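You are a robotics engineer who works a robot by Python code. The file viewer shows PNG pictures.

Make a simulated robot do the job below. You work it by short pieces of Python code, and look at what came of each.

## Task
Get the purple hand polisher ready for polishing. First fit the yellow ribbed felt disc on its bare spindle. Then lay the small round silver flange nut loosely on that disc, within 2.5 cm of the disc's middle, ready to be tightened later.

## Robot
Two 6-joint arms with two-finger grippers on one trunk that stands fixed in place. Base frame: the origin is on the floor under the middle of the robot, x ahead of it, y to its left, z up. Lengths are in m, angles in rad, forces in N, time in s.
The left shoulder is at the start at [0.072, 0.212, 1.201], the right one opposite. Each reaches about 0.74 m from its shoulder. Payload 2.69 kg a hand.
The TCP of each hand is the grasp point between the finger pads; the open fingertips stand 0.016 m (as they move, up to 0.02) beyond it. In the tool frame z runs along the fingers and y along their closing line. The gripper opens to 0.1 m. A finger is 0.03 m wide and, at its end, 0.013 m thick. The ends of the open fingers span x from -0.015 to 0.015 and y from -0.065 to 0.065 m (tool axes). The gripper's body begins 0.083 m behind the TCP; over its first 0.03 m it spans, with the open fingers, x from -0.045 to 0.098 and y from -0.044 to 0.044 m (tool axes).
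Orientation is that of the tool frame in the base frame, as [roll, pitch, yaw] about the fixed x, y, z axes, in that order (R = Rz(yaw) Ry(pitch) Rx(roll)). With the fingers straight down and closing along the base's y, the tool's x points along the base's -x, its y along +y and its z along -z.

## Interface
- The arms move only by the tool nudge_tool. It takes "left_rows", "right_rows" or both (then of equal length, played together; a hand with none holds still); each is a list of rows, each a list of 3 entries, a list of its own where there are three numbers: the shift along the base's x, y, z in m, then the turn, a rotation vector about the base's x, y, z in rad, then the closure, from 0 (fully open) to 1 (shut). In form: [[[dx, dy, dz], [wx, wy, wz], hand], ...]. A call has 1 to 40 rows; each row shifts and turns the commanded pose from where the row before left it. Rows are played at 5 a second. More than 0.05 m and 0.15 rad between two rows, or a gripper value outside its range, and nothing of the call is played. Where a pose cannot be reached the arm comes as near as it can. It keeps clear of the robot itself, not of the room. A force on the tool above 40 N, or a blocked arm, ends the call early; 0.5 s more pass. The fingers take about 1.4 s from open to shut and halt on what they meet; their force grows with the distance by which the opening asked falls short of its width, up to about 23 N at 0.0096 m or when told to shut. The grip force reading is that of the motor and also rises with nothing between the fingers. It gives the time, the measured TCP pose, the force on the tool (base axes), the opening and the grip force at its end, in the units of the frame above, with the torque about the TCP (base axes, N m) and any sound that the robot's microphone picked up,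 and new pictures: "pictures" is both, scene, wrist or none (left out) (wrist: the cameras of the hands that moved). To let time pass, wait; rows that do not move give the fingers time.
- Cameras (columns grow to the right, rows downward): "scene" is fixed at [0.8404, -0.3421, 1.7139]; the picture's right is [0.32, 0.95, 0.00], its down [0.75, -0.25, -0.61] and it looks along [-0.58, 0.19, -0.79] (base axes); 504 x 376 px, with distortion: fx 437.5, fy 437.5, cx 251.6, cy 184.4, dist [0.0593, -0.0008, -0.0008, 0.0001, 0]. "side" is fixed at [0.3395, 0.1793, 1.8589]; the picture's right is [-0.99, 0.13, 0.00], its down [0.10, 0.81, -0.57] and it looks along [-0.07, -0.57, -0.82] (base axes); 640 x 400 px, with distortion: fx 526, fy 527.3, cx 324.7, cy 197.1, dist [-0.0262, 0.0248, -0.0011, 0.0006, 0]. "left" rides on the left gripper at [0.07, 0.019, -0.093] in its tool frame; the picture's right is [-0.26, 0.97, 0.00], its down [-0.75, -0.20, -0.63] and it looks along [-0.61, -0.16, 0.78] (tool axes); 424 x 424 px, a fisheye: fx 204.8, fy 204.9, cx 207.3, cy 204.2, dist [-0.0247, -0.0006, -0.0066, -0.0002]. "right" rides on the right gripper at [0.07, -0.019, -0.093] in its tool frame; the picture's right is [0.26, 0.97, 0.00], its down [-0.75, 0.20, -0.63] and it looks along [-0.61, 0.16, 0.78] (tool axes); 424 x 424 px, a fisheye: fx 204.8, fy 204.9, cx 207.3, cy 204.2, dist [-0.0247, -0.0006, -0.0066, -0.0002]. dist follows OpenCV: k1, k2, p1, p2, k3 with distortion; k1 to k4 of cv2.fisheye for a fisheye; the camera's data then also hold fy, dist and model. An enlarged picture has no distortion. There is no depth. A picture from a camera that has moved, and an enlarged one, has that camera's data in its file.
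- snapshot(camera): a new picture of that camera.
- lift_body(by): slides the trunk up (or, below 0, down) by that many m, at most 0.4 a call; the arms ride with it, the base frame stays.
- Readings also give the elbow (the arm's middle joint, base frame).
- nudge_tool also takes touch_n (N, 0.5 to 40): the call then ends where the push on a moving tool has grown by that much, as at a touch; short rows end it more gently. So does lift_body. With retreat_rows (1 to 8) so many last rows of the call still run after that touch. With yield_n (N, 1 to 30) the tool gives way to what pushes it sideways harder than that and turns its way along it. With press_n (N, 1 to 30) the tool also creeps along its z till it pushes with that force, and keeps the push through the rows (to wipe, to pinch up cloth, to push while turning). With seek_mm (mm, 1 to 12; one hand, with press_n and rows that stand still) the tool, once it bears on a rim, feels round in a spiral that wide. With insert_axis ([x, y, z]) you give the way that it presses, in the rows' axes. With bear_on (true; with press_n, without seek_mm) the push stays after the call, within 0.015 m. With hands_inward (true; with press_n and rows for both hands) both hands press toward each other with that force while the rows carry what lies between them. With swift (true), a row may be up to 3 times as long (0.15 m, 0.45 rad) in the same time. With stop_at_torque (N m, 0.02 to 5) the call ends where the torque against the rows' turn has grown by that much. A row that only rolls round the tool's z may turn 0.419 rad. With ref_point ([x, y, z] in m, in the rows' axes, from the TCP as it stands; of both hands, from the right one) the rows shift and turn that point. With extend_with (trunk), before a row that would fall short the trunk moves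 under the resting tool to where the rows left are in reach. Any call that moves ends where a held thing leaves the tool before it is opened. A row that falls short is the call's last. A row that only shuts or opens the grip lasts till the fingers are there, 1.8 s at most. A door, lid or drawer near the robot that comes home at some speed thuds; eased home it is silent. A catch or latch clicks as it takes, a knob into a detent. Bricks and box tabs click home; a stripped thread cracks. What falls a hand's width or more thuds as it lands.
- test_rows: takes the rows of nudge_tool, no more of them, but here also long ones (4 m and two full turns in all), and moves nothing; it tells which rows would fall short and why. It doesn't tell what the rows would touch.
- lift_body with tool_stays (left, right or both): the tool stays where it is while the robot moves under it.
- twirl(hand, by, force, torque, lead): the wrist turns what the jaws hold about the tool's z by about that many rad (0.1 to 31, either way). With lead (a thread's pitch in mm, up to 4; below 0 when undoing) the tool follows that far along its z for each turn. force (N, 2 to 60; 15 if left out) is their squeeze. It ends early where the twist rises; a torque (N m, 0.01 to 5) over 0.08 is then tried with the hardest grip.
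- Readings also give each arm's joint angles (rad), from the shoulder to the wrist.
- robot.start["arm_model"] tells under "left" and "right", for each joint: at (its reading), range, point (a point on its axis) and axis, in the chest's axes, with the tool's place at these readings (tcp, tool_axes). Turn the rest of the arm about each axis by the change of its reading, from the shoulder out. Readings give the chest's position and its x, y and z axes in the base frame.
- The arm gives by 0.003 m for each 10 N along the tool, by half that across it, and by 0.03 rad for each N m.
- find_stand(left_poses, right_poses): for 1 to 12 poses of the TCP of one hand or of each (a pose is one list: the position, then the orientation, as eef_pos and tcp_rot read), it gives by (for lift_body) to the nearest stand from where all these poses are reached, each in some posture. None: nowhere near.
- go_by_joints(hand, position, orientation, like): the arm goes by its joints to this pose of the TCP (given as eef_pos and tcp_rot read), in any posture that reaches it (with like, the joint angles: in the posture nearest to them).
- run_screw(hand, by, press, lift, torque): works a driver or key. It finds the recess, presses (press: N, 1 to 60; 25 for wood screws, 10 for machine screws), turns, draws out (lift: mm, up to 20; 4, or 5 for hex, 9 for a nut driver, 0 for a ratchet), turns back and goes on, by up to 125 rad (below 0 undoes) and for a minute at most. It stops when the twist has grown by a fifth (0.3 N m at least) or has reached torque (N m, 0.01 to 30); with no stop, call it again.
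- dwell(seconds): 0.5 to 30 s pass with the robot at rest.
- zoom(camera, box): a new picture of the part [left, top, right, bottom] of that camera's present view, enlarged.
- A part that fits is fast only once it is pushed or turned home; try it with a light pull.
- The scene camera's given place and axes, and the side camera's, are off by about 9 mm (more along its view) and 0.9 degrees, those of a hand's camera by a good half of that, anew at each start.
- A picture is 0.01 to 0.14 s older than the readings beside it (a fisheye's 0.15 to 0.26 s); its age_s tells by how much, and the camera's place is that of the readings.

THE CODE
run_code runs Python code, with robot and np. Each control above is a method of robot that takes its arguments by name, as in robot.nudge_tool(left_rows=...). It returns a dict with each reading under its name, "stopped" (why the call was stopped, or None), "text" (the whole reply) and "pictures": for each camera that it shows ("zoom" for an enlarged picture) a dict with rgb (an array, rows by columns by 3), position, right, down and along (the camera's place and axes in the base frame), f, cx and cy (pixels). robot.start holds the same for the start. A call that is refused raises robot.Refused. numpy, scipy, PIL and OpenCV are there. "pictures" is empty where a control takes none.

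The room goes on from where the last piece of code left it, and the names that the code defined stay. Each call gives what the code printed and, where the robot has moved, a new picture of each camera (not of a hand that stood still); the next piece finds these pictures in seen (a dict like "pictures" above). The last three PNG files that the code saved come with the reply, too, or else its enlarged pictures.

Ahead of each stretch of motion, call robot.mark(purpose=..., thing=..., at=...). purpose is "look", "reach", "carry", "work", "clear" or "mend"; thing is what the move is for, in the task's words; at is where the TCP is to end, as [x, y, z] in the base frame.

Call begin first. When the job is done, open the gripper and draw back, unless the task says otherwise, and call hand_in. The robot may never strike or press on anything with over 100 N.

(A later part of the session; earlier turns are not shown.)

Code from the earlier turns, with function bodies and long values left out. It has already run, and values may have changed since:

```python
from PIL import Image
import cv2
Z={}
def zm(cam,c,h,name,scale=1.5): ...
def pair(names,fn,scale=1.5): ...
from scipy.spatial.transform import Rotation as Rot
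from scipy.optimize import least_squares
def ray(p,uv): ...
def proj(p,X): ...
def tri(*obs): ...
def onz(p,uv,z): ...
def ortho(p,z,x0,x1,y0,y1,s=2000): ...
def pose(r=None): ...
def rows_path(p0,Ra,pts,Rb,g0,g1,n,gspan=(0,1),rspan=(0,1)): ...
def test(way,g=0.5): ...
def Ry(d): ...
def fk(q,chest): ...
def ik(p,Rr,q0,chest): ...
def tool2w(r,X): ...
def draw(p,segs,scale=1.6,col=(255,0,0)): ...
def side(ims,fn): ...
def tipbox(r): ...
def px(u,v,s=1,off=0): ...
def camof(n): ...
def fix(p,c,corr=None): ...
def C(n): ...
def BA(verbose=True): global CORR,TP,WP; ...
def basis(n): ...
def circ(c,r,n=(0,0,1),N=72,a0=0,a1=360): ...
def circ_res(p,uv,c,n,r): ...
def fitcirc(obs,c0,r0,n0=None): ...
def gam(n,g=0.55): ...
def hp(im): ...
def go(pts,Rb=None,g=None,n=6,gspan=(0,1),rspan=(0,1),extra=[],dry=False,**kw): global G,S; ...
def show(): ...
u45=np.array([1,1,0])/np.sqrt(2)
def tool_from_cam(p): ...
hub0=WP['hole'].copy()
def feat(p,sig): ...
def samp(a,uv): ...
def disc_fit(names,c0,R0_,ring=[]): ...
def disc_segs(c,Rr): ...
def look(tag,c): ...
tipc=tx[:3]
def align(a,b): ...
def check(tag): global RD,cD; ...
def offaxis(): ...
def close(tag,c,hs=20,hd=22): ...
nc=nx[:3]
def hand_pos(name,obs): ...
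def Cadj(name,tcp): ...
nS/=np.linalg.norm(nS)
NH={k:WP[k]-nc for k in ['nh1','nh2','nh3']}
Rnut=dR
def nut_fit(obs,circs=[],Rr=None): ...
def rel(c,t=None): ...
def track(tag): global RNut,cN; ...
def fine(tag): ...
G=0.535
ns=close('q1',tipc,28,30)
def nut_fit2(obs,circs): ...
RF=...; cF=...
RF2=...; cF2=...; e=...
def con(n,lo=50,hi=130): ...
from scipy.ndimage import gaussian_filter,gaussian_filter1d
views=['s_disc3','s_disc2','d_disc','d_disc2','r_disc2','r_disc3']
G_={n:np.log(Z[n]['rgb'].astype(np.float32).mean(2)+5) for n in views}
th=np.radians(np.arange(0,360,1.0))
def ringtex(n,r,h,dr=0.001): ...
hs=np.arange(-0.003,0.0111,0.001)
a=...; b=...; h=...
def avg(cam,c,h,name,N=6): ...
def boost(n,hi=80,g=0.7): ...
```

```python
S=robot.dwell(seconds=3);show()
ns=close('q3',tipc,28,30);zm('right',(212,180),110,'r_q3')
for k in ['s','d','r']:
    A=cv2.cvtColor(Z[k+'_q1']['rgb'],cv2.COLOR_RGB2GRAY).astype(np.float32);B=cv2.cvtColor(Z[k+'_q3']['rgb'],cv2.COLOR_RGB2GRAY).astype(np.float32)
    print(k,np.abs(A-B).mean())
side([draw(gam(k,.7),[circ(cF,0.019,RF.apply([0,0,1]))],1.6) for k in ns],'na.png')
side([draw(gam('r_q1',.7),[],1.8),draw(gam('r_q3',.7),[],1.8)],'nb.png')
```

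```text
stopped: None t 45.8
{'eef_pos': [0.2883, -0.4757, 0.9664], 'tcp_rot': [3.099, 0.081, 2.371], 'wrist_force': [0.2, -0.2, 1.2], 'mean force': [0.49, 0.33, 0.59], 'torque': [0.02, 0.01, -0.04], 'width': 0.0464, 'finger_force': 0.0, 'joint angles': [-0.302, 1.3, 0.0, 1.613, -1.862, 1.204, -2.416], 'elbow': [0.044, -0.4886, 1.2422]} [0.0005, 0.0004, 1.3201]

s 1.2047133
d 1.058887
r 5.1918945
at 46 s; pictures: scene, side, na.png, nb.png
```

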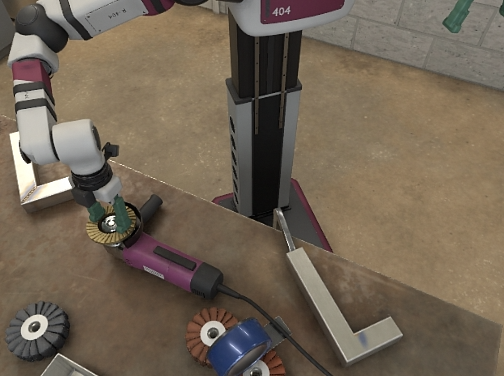

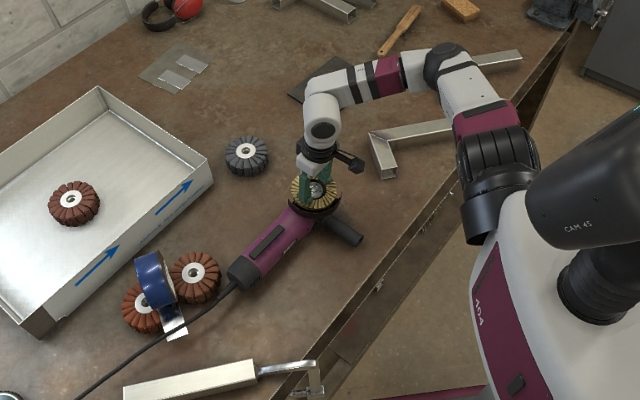

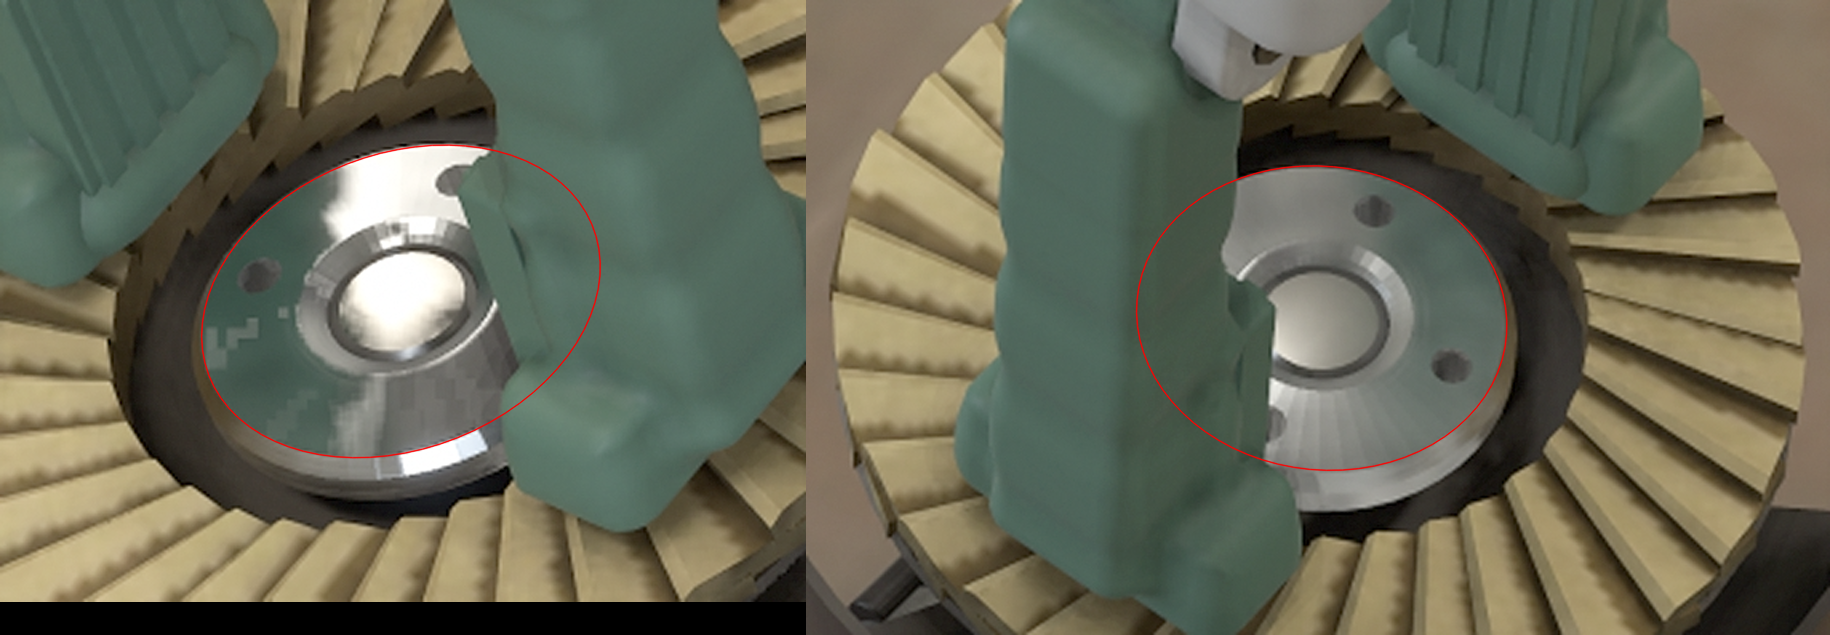

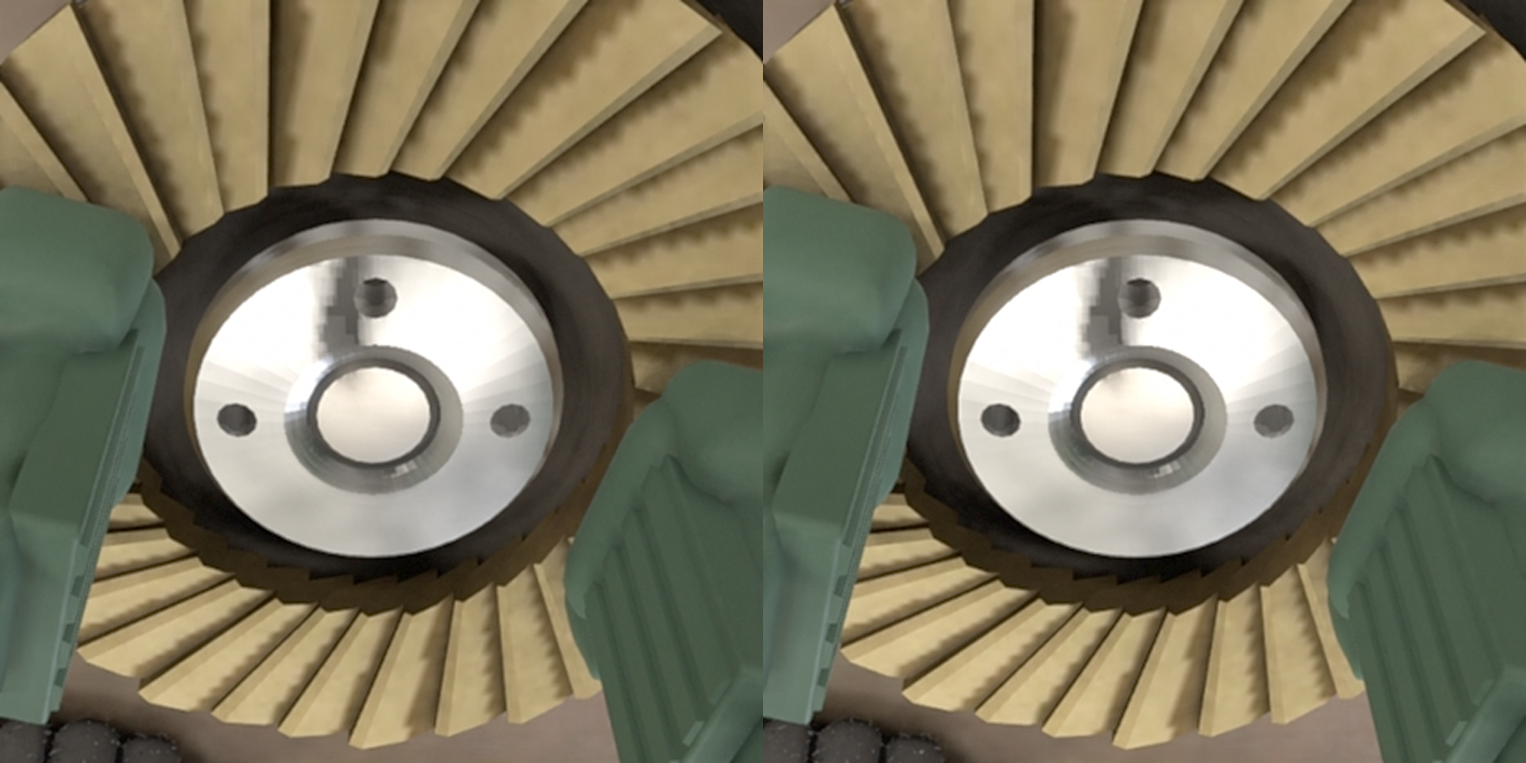

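```python
zm('scene',(142,301),60,'s_tb');zm('side',(251,226),60,'d_tb');zm('scene',(190,231),50,'s_tb2');zm('side',(313,270),50,'d_tb2')
def hp2(im):
    g=cv2.cvtColor(im,cv2.COLOR_RGB2GRAY).astype(np.float32);return cv2.GaussianBlur(g,(0,0),2)-cv2.GaussianBlur(g,(0,0),12)
for a,b,box in [('s_tb','d_tb',(0.425,0.485,-0.50,-0.44)),('s_tb2','d_tb2',(0.27,0.33,-0.35,-0.29))]:
    zs=np.arange(0.832,0.853,0.001)
    cs=[np.corrcoef(hp2(ortho(C(a),z,*box,3000))[15:-15,15:-15].ravel(),hp2(ortho(C(b),z,*box,3000))[15:-15,15:-15].ravel())[0,1] for z in zs]
    print('bench',zs[np.argmax(cs)].round(4),np.round(cs,2))
for lab,a,b,obs in [('at disc touch','s_f3','d_f3',[((517,381),(1190,422)),((552,322),(1268,464))]),('at bench touch','s_n5','d_n5',[((684,552),(1026,505)),((774,432),(1105,567))])]:
    for u,v in obs:
        X,e=tri((C(a),px(*u,1.6)),(C(b),px(*v,1.6,806)));print(lab,X,e)
print('hub top',hub0[2],'nut top',nc[2])
```

```text
bench 0.843 [ 0.   -0.02 -0.03 -0.03 -0.    0.05  0.13  0.26  0.4   0.56  0.7   0.77  0.76  0.67  0.51  0.35  0.19  0.06 -0.05 -0.11 -0.15 -0.16]
bench 0.845 [-0.07 -0.1  -0.12 -0.14 -0.13 -0.1  -0.04  0.05  0.18  0.34  0.52  0.68  0.79  0.8   0.72  0.57  0.38  0.2   0.05 -0.06 -0.13 -0.17]
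at disc touch [ 0.3205 -0.3218  0.8595] [0.0001, 0.0001]
at disc touch [ 0.3071 -0.3134  0.8543] [0.0006, 0.0006]
at bench touch [ 0.4745 -0.434   0.8519] [0.0001, 0.0001]
at bench touch [ 0.4654 -0.4231  0.8533] [0.0002, 0.0002]
hub top 0.8477136958099774 nut top 0.850568512215148
at 46 s; pictures: 227_zoom.png, 228_zoom.png, 229_zoom.png
```

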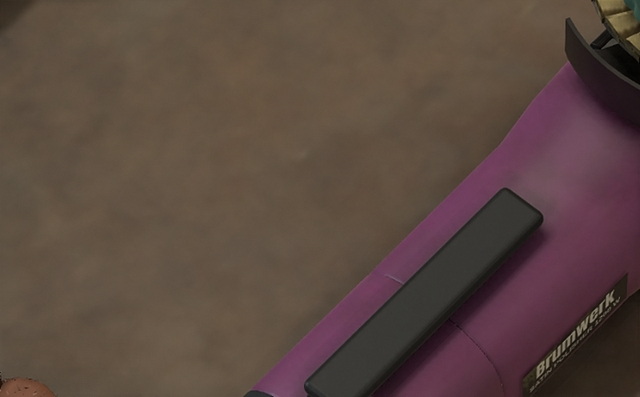

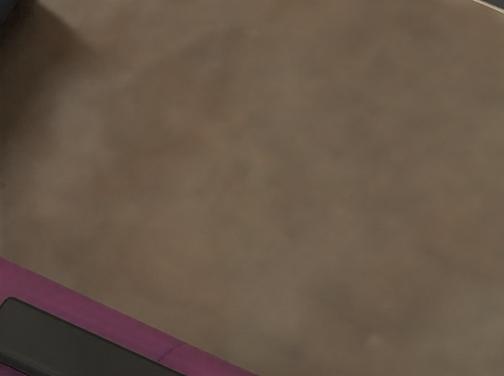

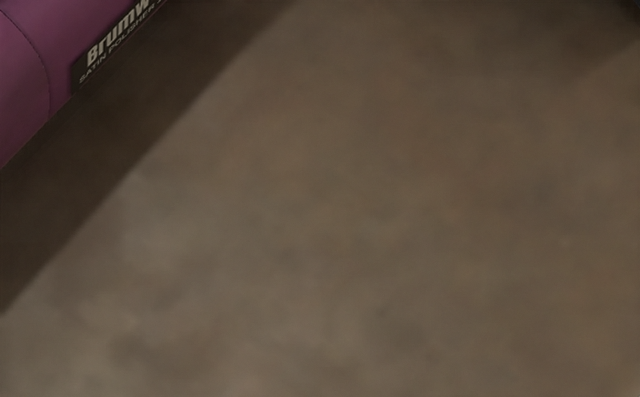

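```python
robot.mark(purpose='work',thing='small round silver flange nut',at=(pose()[0]-nS*0.007).tolist())
G=0.855
rows=[[(nS*0.003).tolist(),[0,0,0],0.535],[(nS*0.002).tolist(),[0,0,0],0.7],[[0,0,0],[0,0,0],G],[[0,0,0],[0,0,0],G]]
S=robot.nudge_tool(right_rows=rows);show()
ns=close('q4',tipc,28,30);zm('right',(212,180),110,'r_q4')
side([draw(gam(k,.7),[circ(cF,0.019,RF.apply([0,0,1]))],1.6) for k in ns],'na.png')
side([draw(gam('r_q4',.7),[],2)],'nb.png')
```

```text
stopped: None t 47.2
{'eef_pos': [0.287, -0.4751, 0.9691], 'tcp_rot': [3.098, 0.08, 2.374], 'wrist_force': [-0.9, -0.2, -0.5], 'mean force': [0.19, 0.03, -0.27], 'torque': [-0.01, 0.01, 0.04], 'width': 0.0139, 'finger_force': 0.0, 'joint angles': [-0.318, 1.323, 0.0, 1.627, -1.845, 1.194, -2.405], 'elbow': [0.0455, -0.4886, 1.2496]} [0.0005, 0.0003, 1.3201]
right joints allow a turn about the tool's z of: [5.411, -0.524]
at 47 s; pictures: scene, right, side, na.png, nb.png
```

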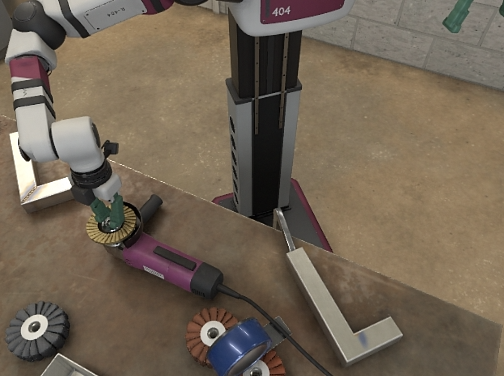

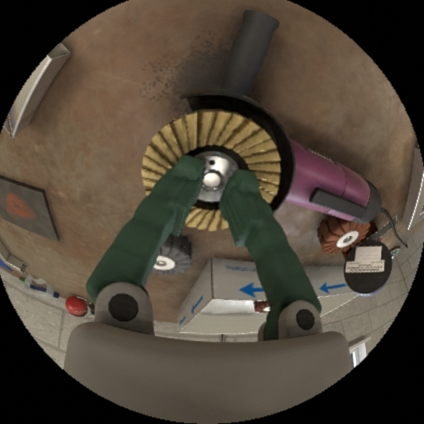

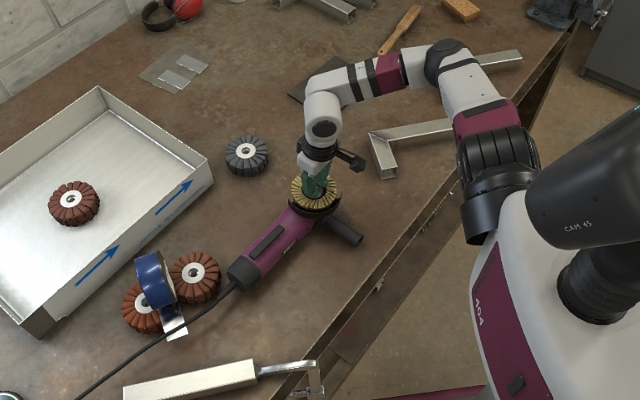

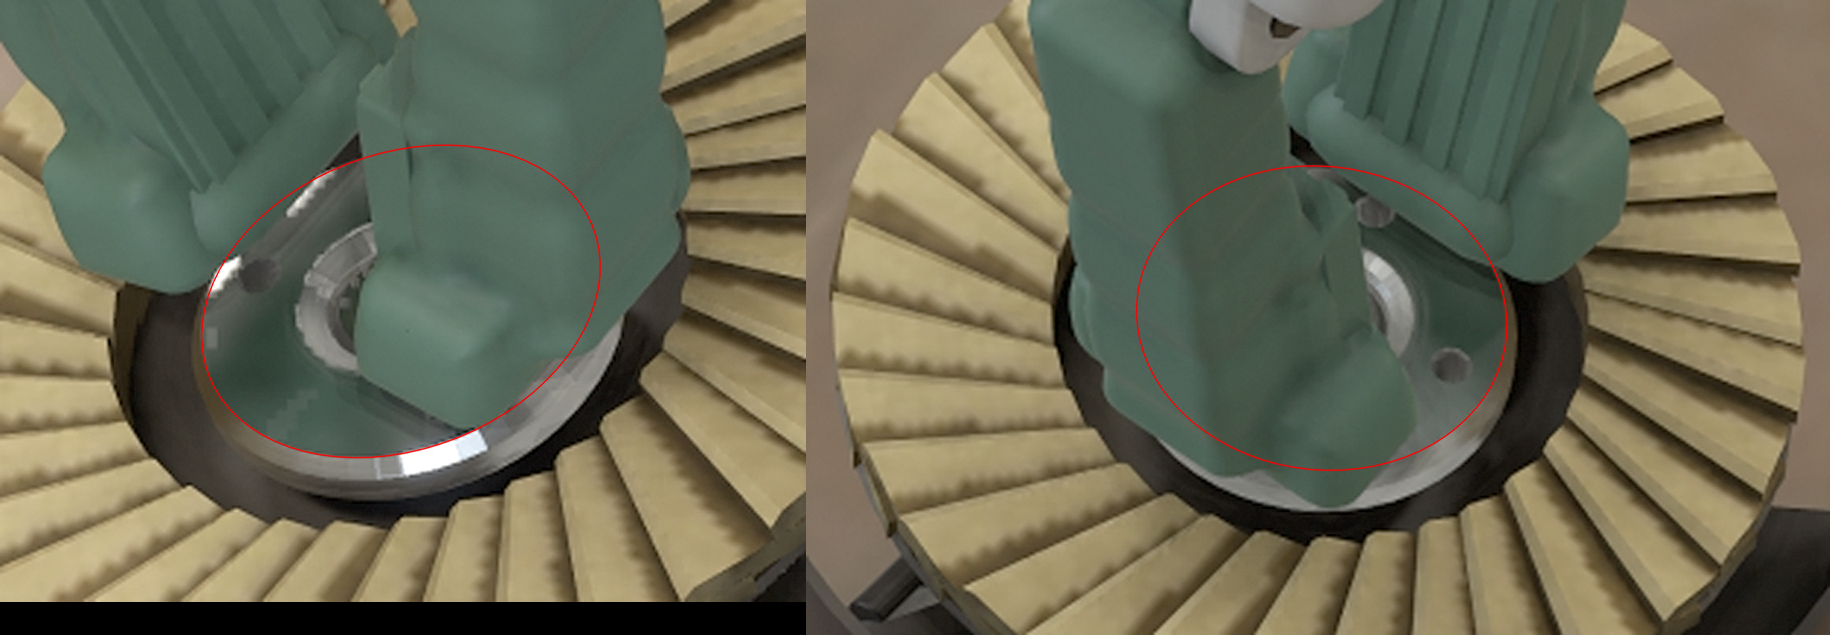

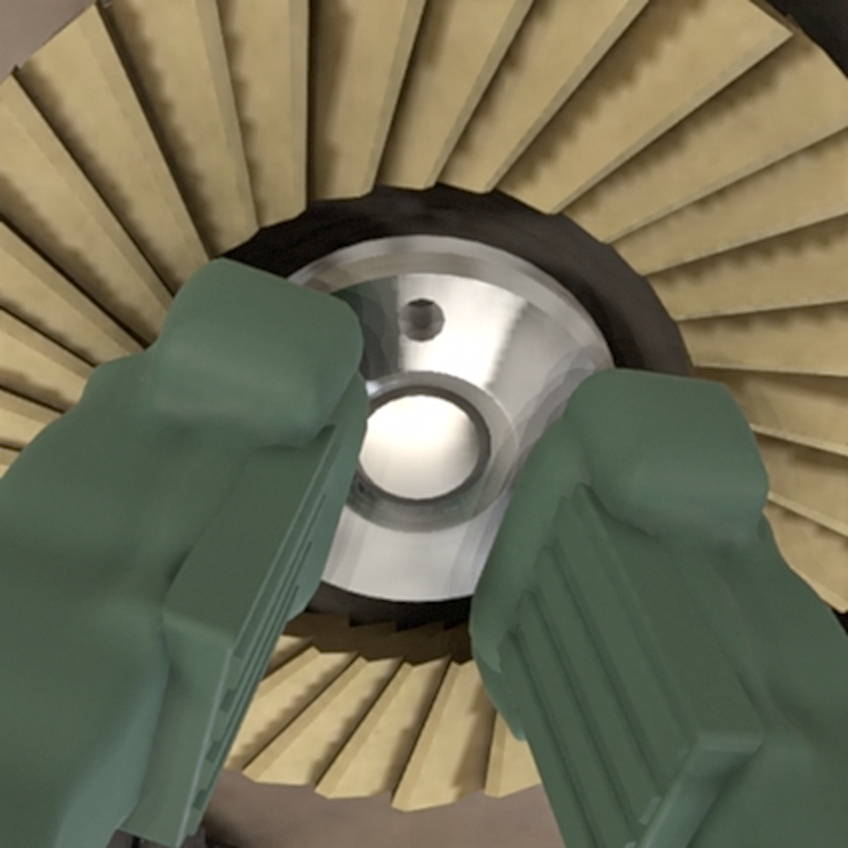

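```python
rows=[[(-nS*b).tolist(),[0,0,0],G] for b in [0.002,0.002]+[0.001]*10]
S=robot.nudge_tool(right_rows=rows,touch_n=6);show()
ns=close('q5',tipc,28,30);zm('right',(212,180),110,'r_q5')
side([draw(gam(k,.7),[circ(cF,0.019,RF.apply([0,0,1]))],1.6) for k in ns],'na.png')
side([draw(gam('r_q5',.7),[],2)],'nb.png')
```

```text
stopped: stopped in row 10 (right hand): the force on the tool changed by as much as was asked; the commanded pose now lies on the row's line, as far along as the tool got t 49.6
{'eef_pos': [0.2871, -0.4749, 0.9631], 'tcp_rot': [3.099, 0.08, 2.373], 'wrist_force': [1.6, -0.7, 0.4], 'torque': [0.0, 0.04, 0.01], 'width': 0.0139, 'finger_force': 0.1, 'joint angles': [-0.302, 1.29, 0.0, 1.609, -1.871, 1.204, -2.419], 'elbow': [0.0436, -0.4843, 1.239]} [0.0004, 0.0003, 1.3201]
right joints allow a turn about the tool's z of: [5.411, -0.524]
stopped in row 10 (right hand): the force on the tool changed by as much as was asked; the commanded pose now lies on the row's line, as far along as the tool got
at 50 s; pictures: scene, right, side, na.png, nb.png
```

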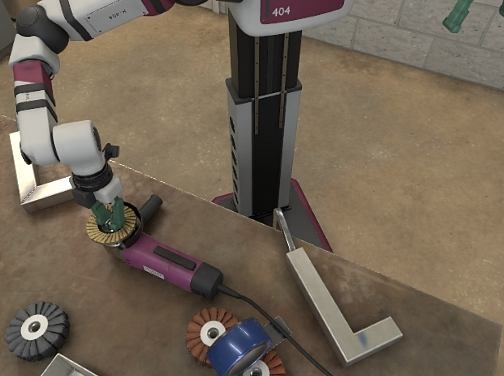

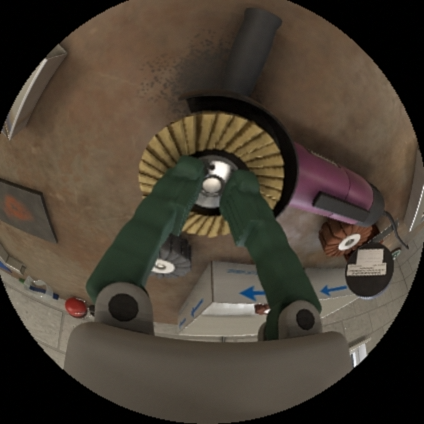

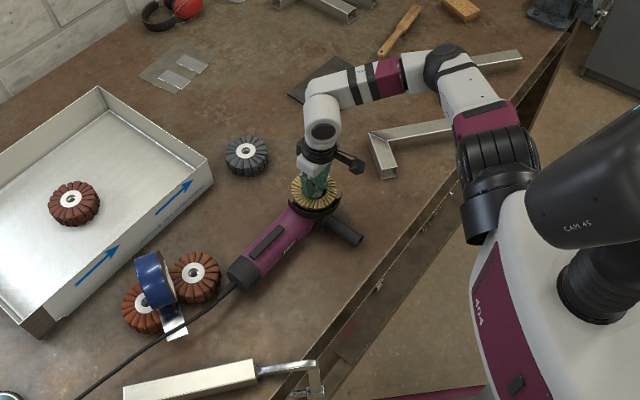

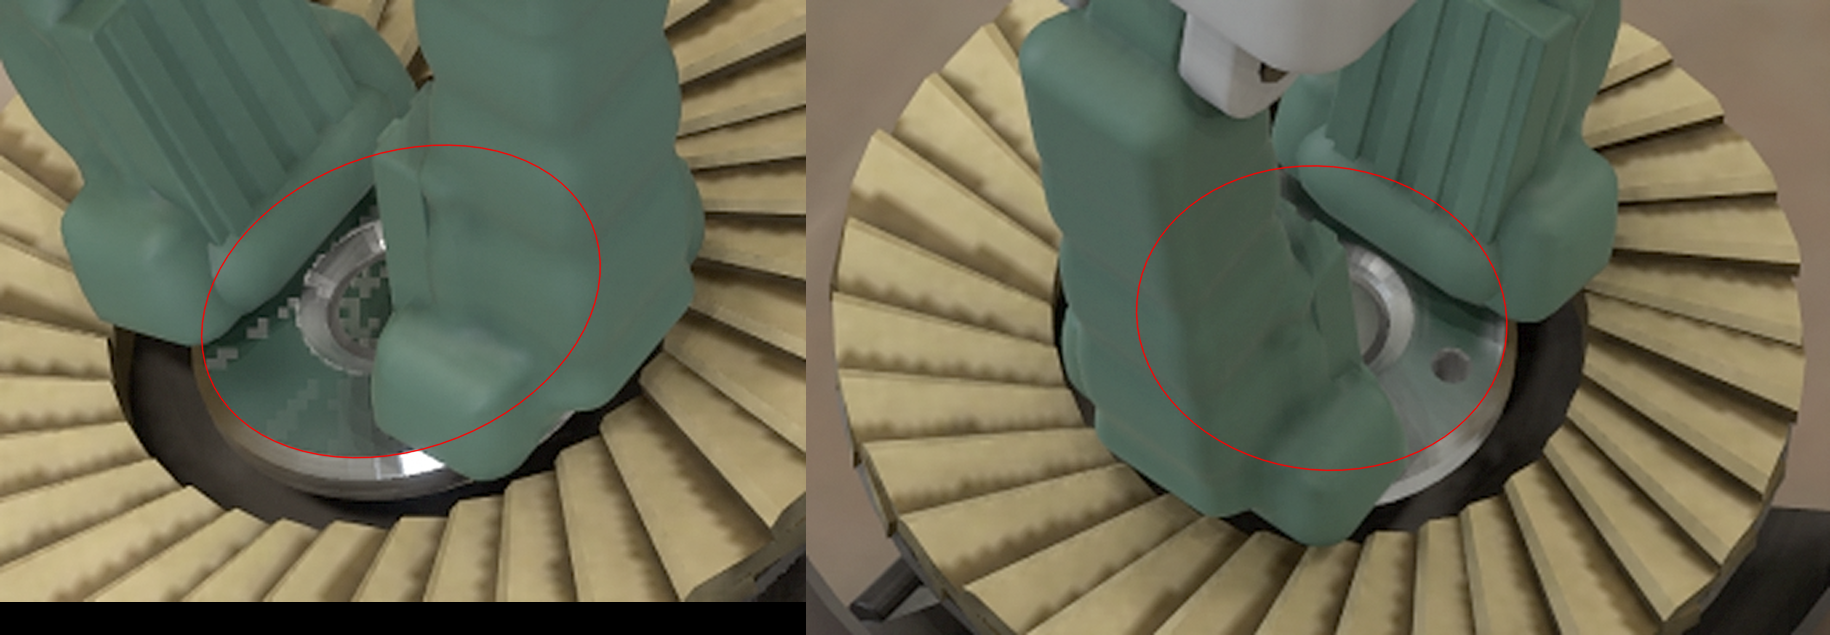

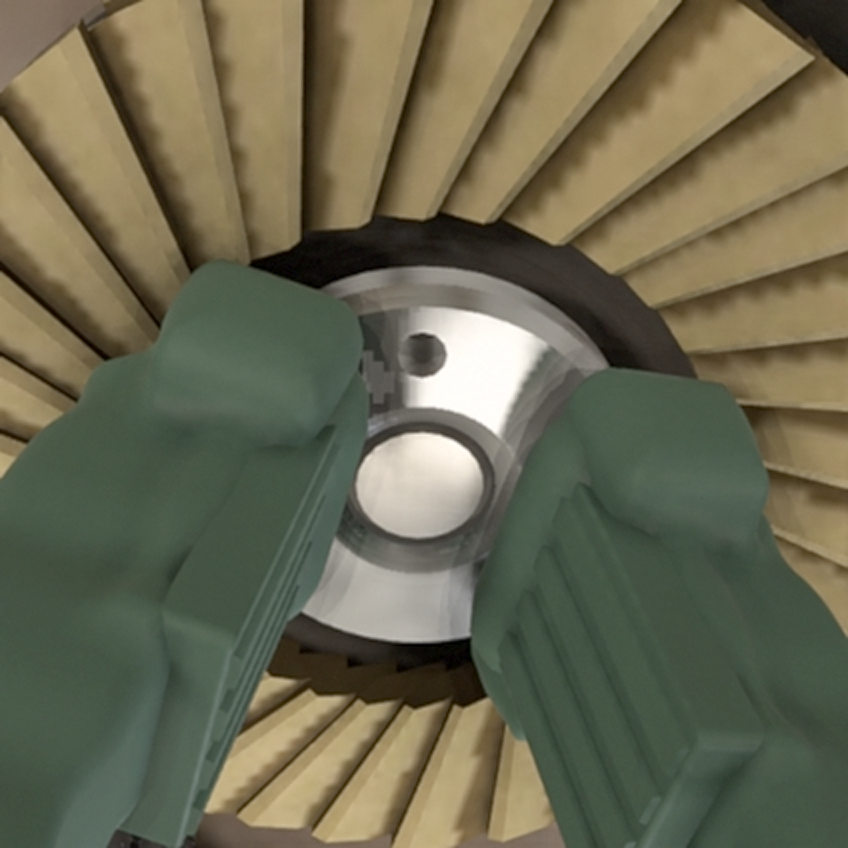

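```python
ns=close('q6',tipc+nS*0.008-u45*0.01,24,26);zm('right',(195,186),50,'r_q6');zm('right',(232,190),50,'r_q7')
side([draw(gam(k,.6),[],2) for k in ns],'na.png')
side([draw(gam('r_q6',.6),[],2),draw(gam('r_q7',.6),[],2)],'nb.png')
for lab,a,b in [('pad +x corner (now)',None,None)]: pass
for lab,sa,sb,u,v in [('-x end of ridge, now','s_q5','d_q5',(222,243),(1333,152)),('-x end of ridge, on felt','s_q1','d_q1',(95,194),(1416,57))]:
    X,e=tri((C(sa),px(*u,1.6)),(C(sb),px(*v,1.6,806)));d=X-tipc;print(lab,e,'height over tip',round(d@nS,4),'radial',round((d-(d@nS)*nS)@u45,4))
```

```text
-x end of ridge, now [0.0007, 0.0007] height over tip 0.0112 radial -0.0114
-x end of ridge, on felt [0.0006, 0.0006] height over tip 0.0115 radial -0.0262
at 50 s; pictures: nb.png
```

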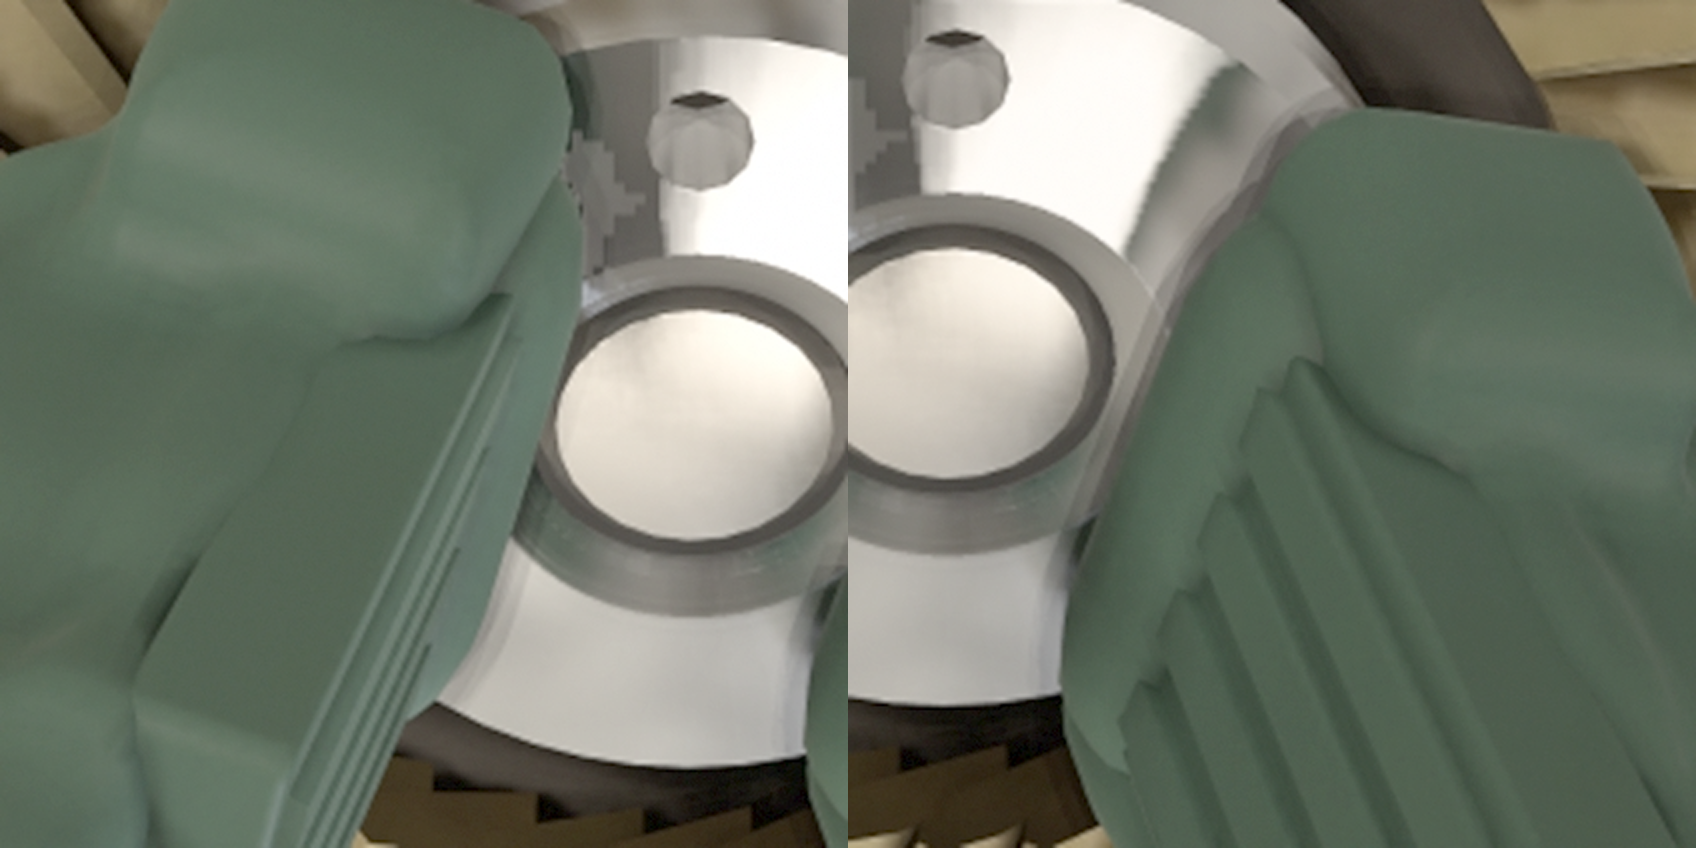

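```python
G=0.94
rows=[[(nS*0.003).tolist(),[0,0,0],0.855],[[0,0,0],[0,0,0],G]]+[[(-nS*b).tolist(),[0,0,0],G] for b in [0.0015]+[0.001]*10]
S=robot.nudge_tool(right_rows=rows,touch_n=10);show()
ns=close('q8',tipc,28,30);zm('right',(212,180),110,'r_q8')
side([draw(gam(k,.7),[circ(cF,0.019,RF.apply([0,0,1]))],1.6) for k in ns],'nd.png')
side([draw(gam('r_q8',.7),[],2)],'ne.png')
```

```text
stopped: stopped in row 9 (right hand): the force on the tool changed by as much as was asked; the commanded pose now lies on the row's line, as far along as the tool got t 52.4
{'eef_pos': [0.2874, -0.4745, 0.9616], 'tcp_rot': [3.099, 0.08, 2.373], 'wrist_force': [0.0, -1.0, 2.6], 'torque': [-0.02, 0.0, 0.04], 'width': 0.0064, 'finger_force': 0.1, 'joint angles': [-0.291, 1.279, 0.0, 1.604, -1.881, 1.213, -2.423], 'elbow': [0.0447, -0.4854, 1.2375]} [-0.0007, 0.0006, 1.3202]
right joints allow a turn about the tool's z of: [5.411, -0.524]
stopped in row 9 (right hand): the force on the tool changed by as much as was asked; the commanded pose now lies on the row's line, as far along as the tool got
at 52 s; pictures: scene, right, side, nd.png, ne.png
```

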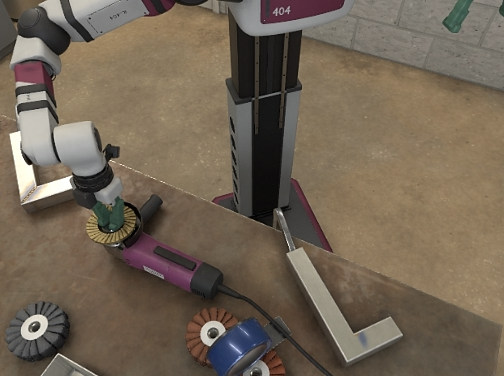

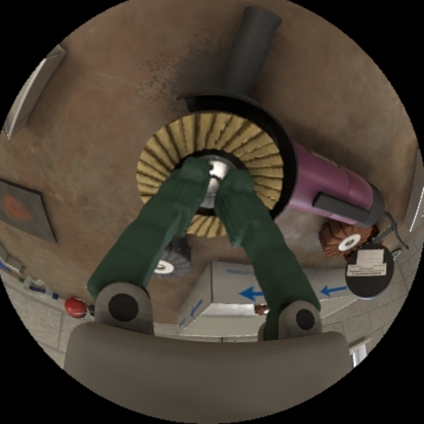

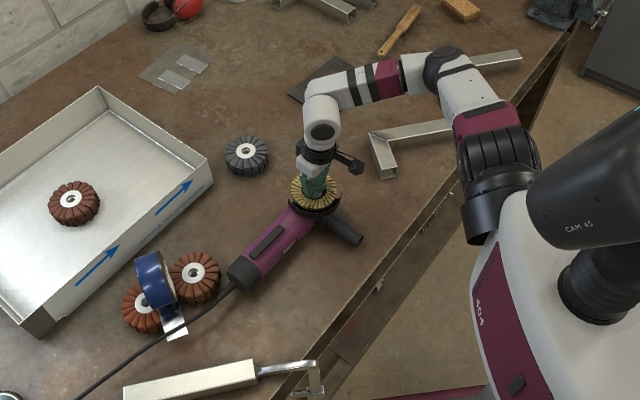

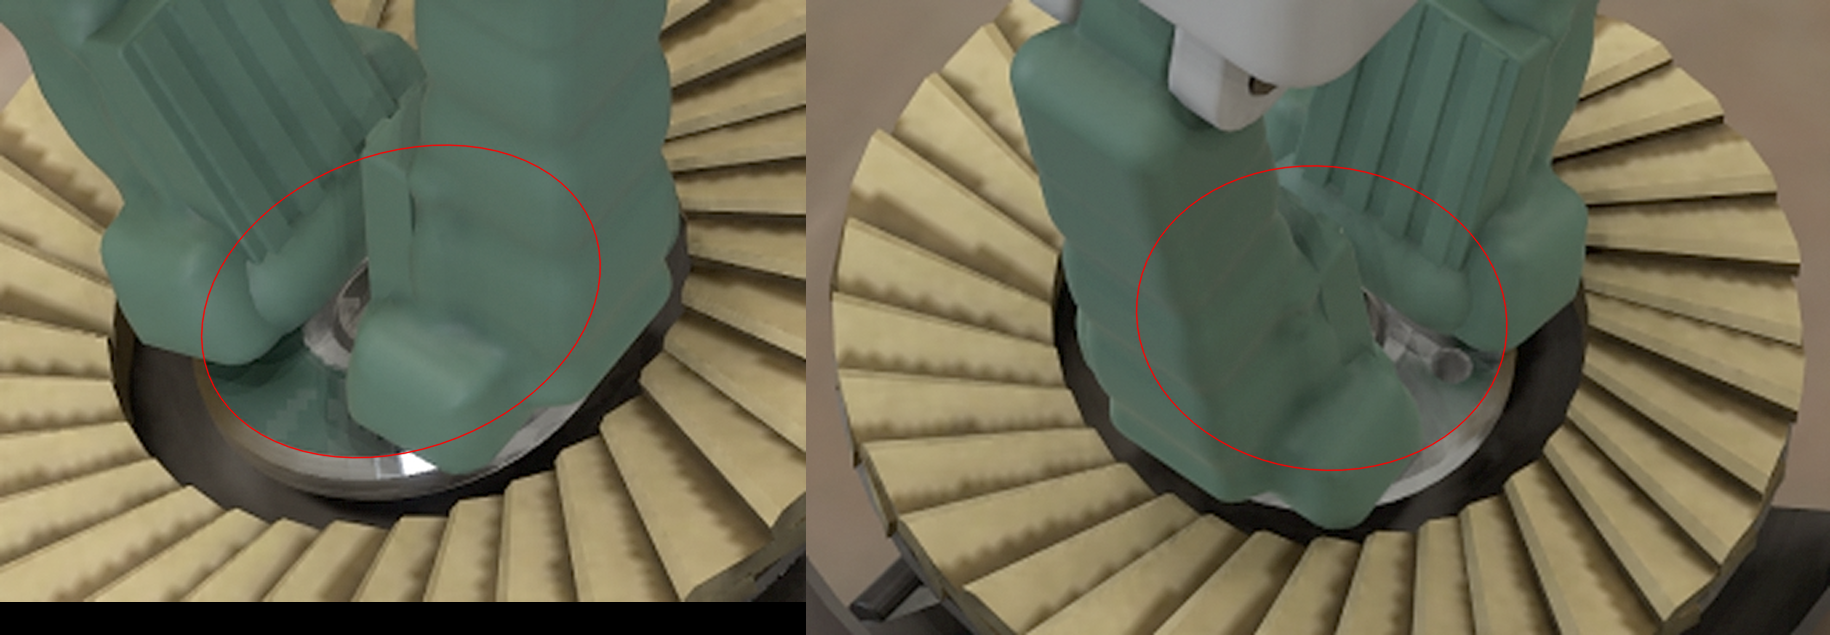

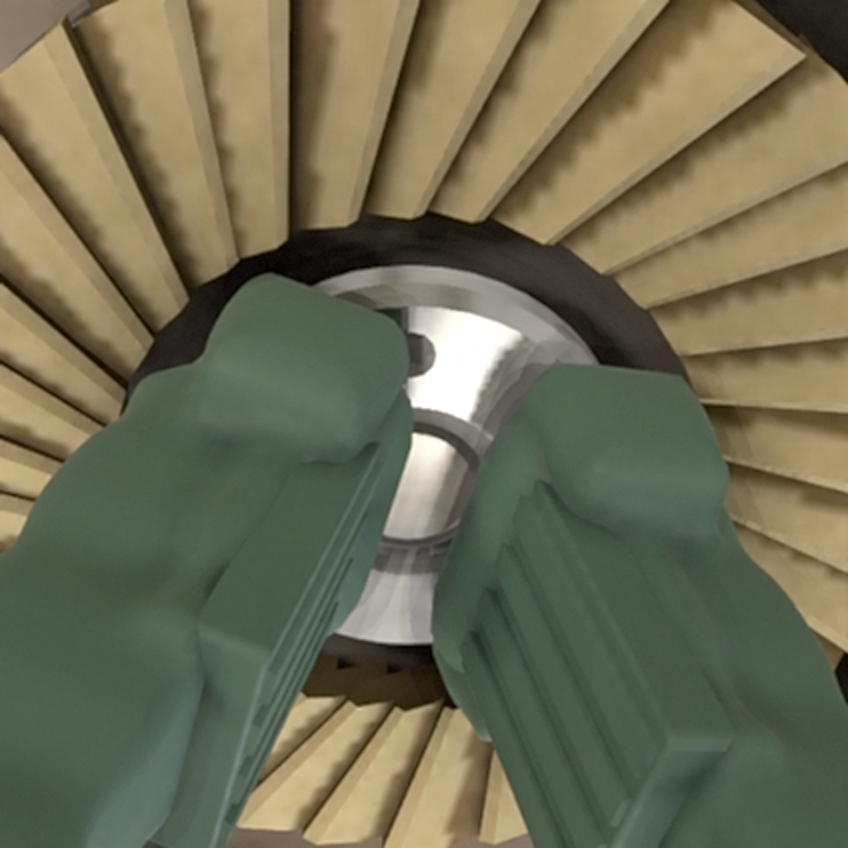

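```python
p,Rr=pose();zt=Rr.apply([0,0,1])
rows=[[[0,0,0],[0,0,0],G]]+[[[0,0,0],(zt*a).tolist(),G] for a in [0.08,0.14,0.2,0.24,0.24,0.24,0.2,0.14,0.09]]
print(robot.test_rows(right_rows=rows)['text'])
S=robot.nudge_tool(right_rows=rows,press_n=4,stop_at_torque=0.2);show()
ns=close('q9',tipc,28,30);zm('right',(212,180),110,'r_q9')
side([draw(gam(k,.7),[circ(cF,0.019,RF.apply([0,0,1]))],1.6) for k in ns],'nf.png')
side([draw(gam('r_q9',.7),[],2)],'ng.png')
```

```text
every row is in reach
stopped: None t 54.8
{'eef_pos': [0.2874, -0.4752, 0.9621], 'tcp_rot': [3.059, -0.044, 0.809], 'wrist_force': [-1.9, -1.9, 3.4], 'torque': [-0.01, 0.09, 0.04], 'width': 0.0064, 'finger_force': 0.0, 'joint angles': [-0.295, 1.281, 0.0, 1.602, -1.876, 1.208, -0.86], 'elbow': [0.0441, -0.4888, 1.2364]} [-0.0007, 0.0003, 1.3202]
right joints allow a turn about the tool's z of: [3.84, -2.094]
at 55 s; pictures: scene, right, side, nf.png, ng.png
```

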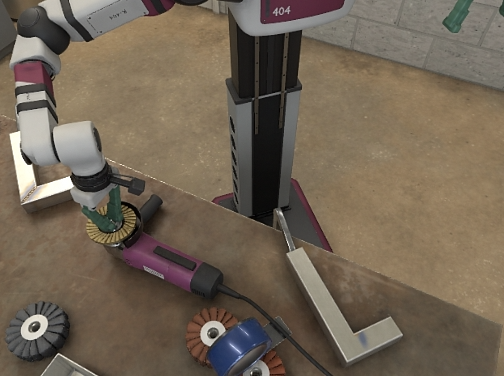

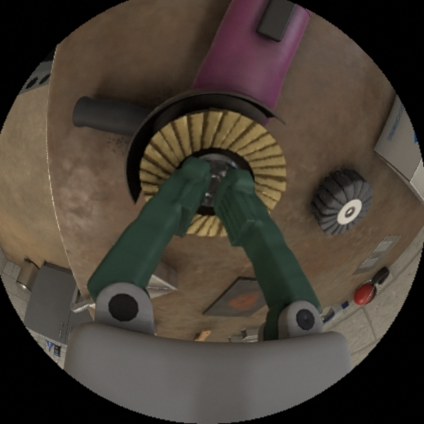

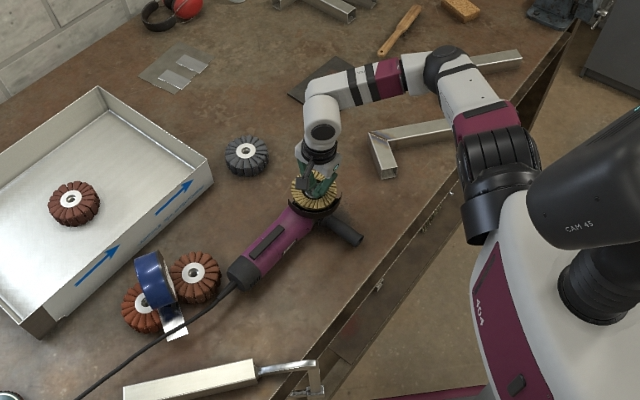

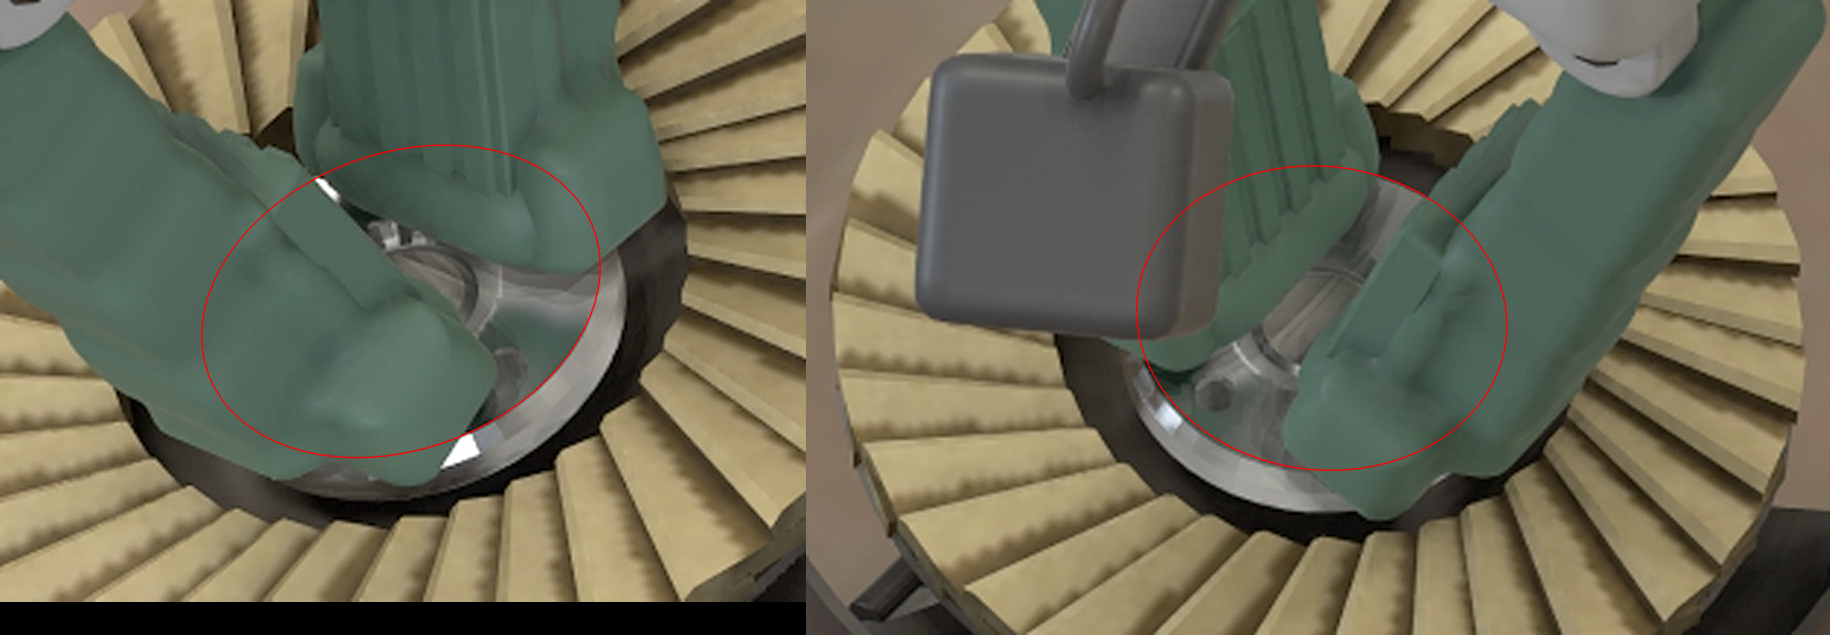

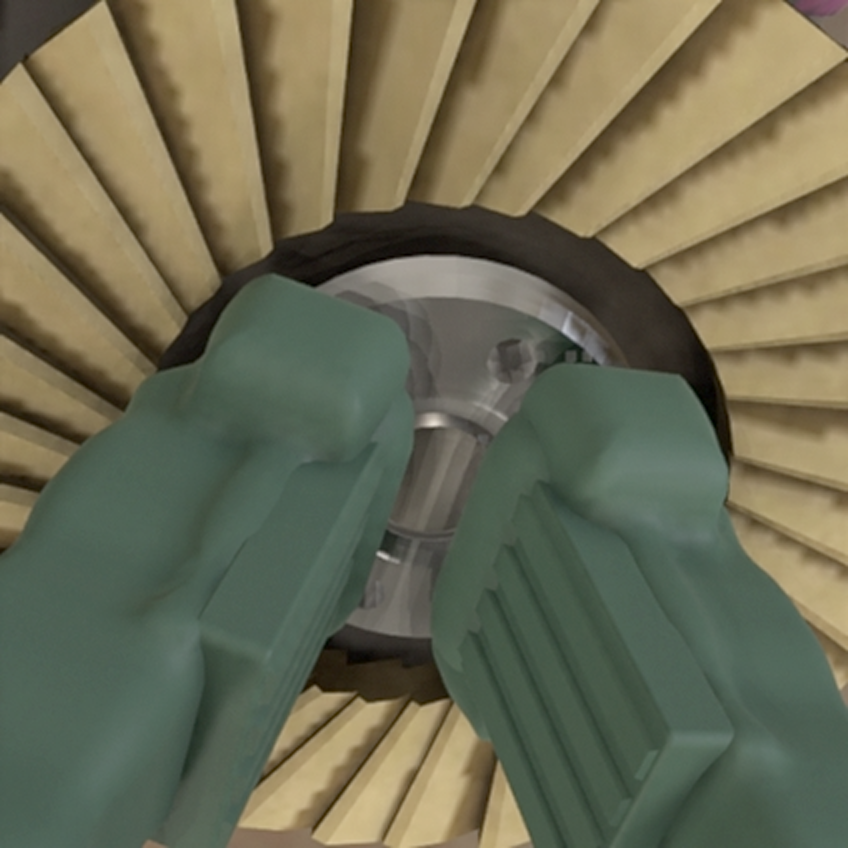

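```python
def polar(n,c,nrm,r0,r1,h,a0,a1):
    a,b,nn=basis(nrm);t=np.radians(np.arange(a0,a1,0.25));rs=np.arange(r0,r1,0.00005)
    X=c+h*nn+rs[:,None,None]*(np.cos(t)[None,:,None]*a+np.sin(t)[None,:,None]*b)
    p=gam(n,.6);uv=proj(p,X.reshape(-1,3)).reshape(len(rs),len(t),2).astype(np.float32)
    return cv2.remap(p['rgb'],uv[...,0],uv[...,1],cv2.INTER_CUBIC)
nF=RF.apply([0,0,1]);ims=[]
for k in ['q1','q8','q9']:
    im=np.hstack([polar('s_'+k,cF,nF,0.016,0.027,0,-70,110),polar('d_'+k,cF,nF,0.016,0.027,0,0,200)])
    im[60,::6]=(255,0,0);im[160,::6]=(255,0,0);ims.append(im)
Image.fromarray(np.vstack(ims)).save('nh.png')
a,b=C('s_q9'),C('d_q9')
X,e=tri((a,px(507,368,1.6)),(b,px(1213,393,1.6,806)));d=X-tipc;print(e,d@nS,d-(d@nS)*nS,np.degrees(np.arctan2(*(d-(d@nS)*nS)[1::-1])))
for k in NH:
    d=cF+RF.apply(NH[k])-tipc;print(k,d@nS,d-(d@nS)*nS,np.degrees(np.arctan2(*(d-(d@nS)*nS)[1::-1])))
```

```text
[0.0, 0.0] 0.0006168109056549299 [0.0118 0.0089 0.0008] 36.942659952542094
nh1 0.0006864271337065564 [-0.0129  0.0071 -0.0012] 151.26243371328624
nh2 0.00034816287979232456 [-0.0073 -0.0128 -0.0003] -119.7649193878712
nh3 0.0007714836509842889 [0.0068 0.0127 0.0003] 61.81206614568075
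at 55 s; pictures: nh.png
```

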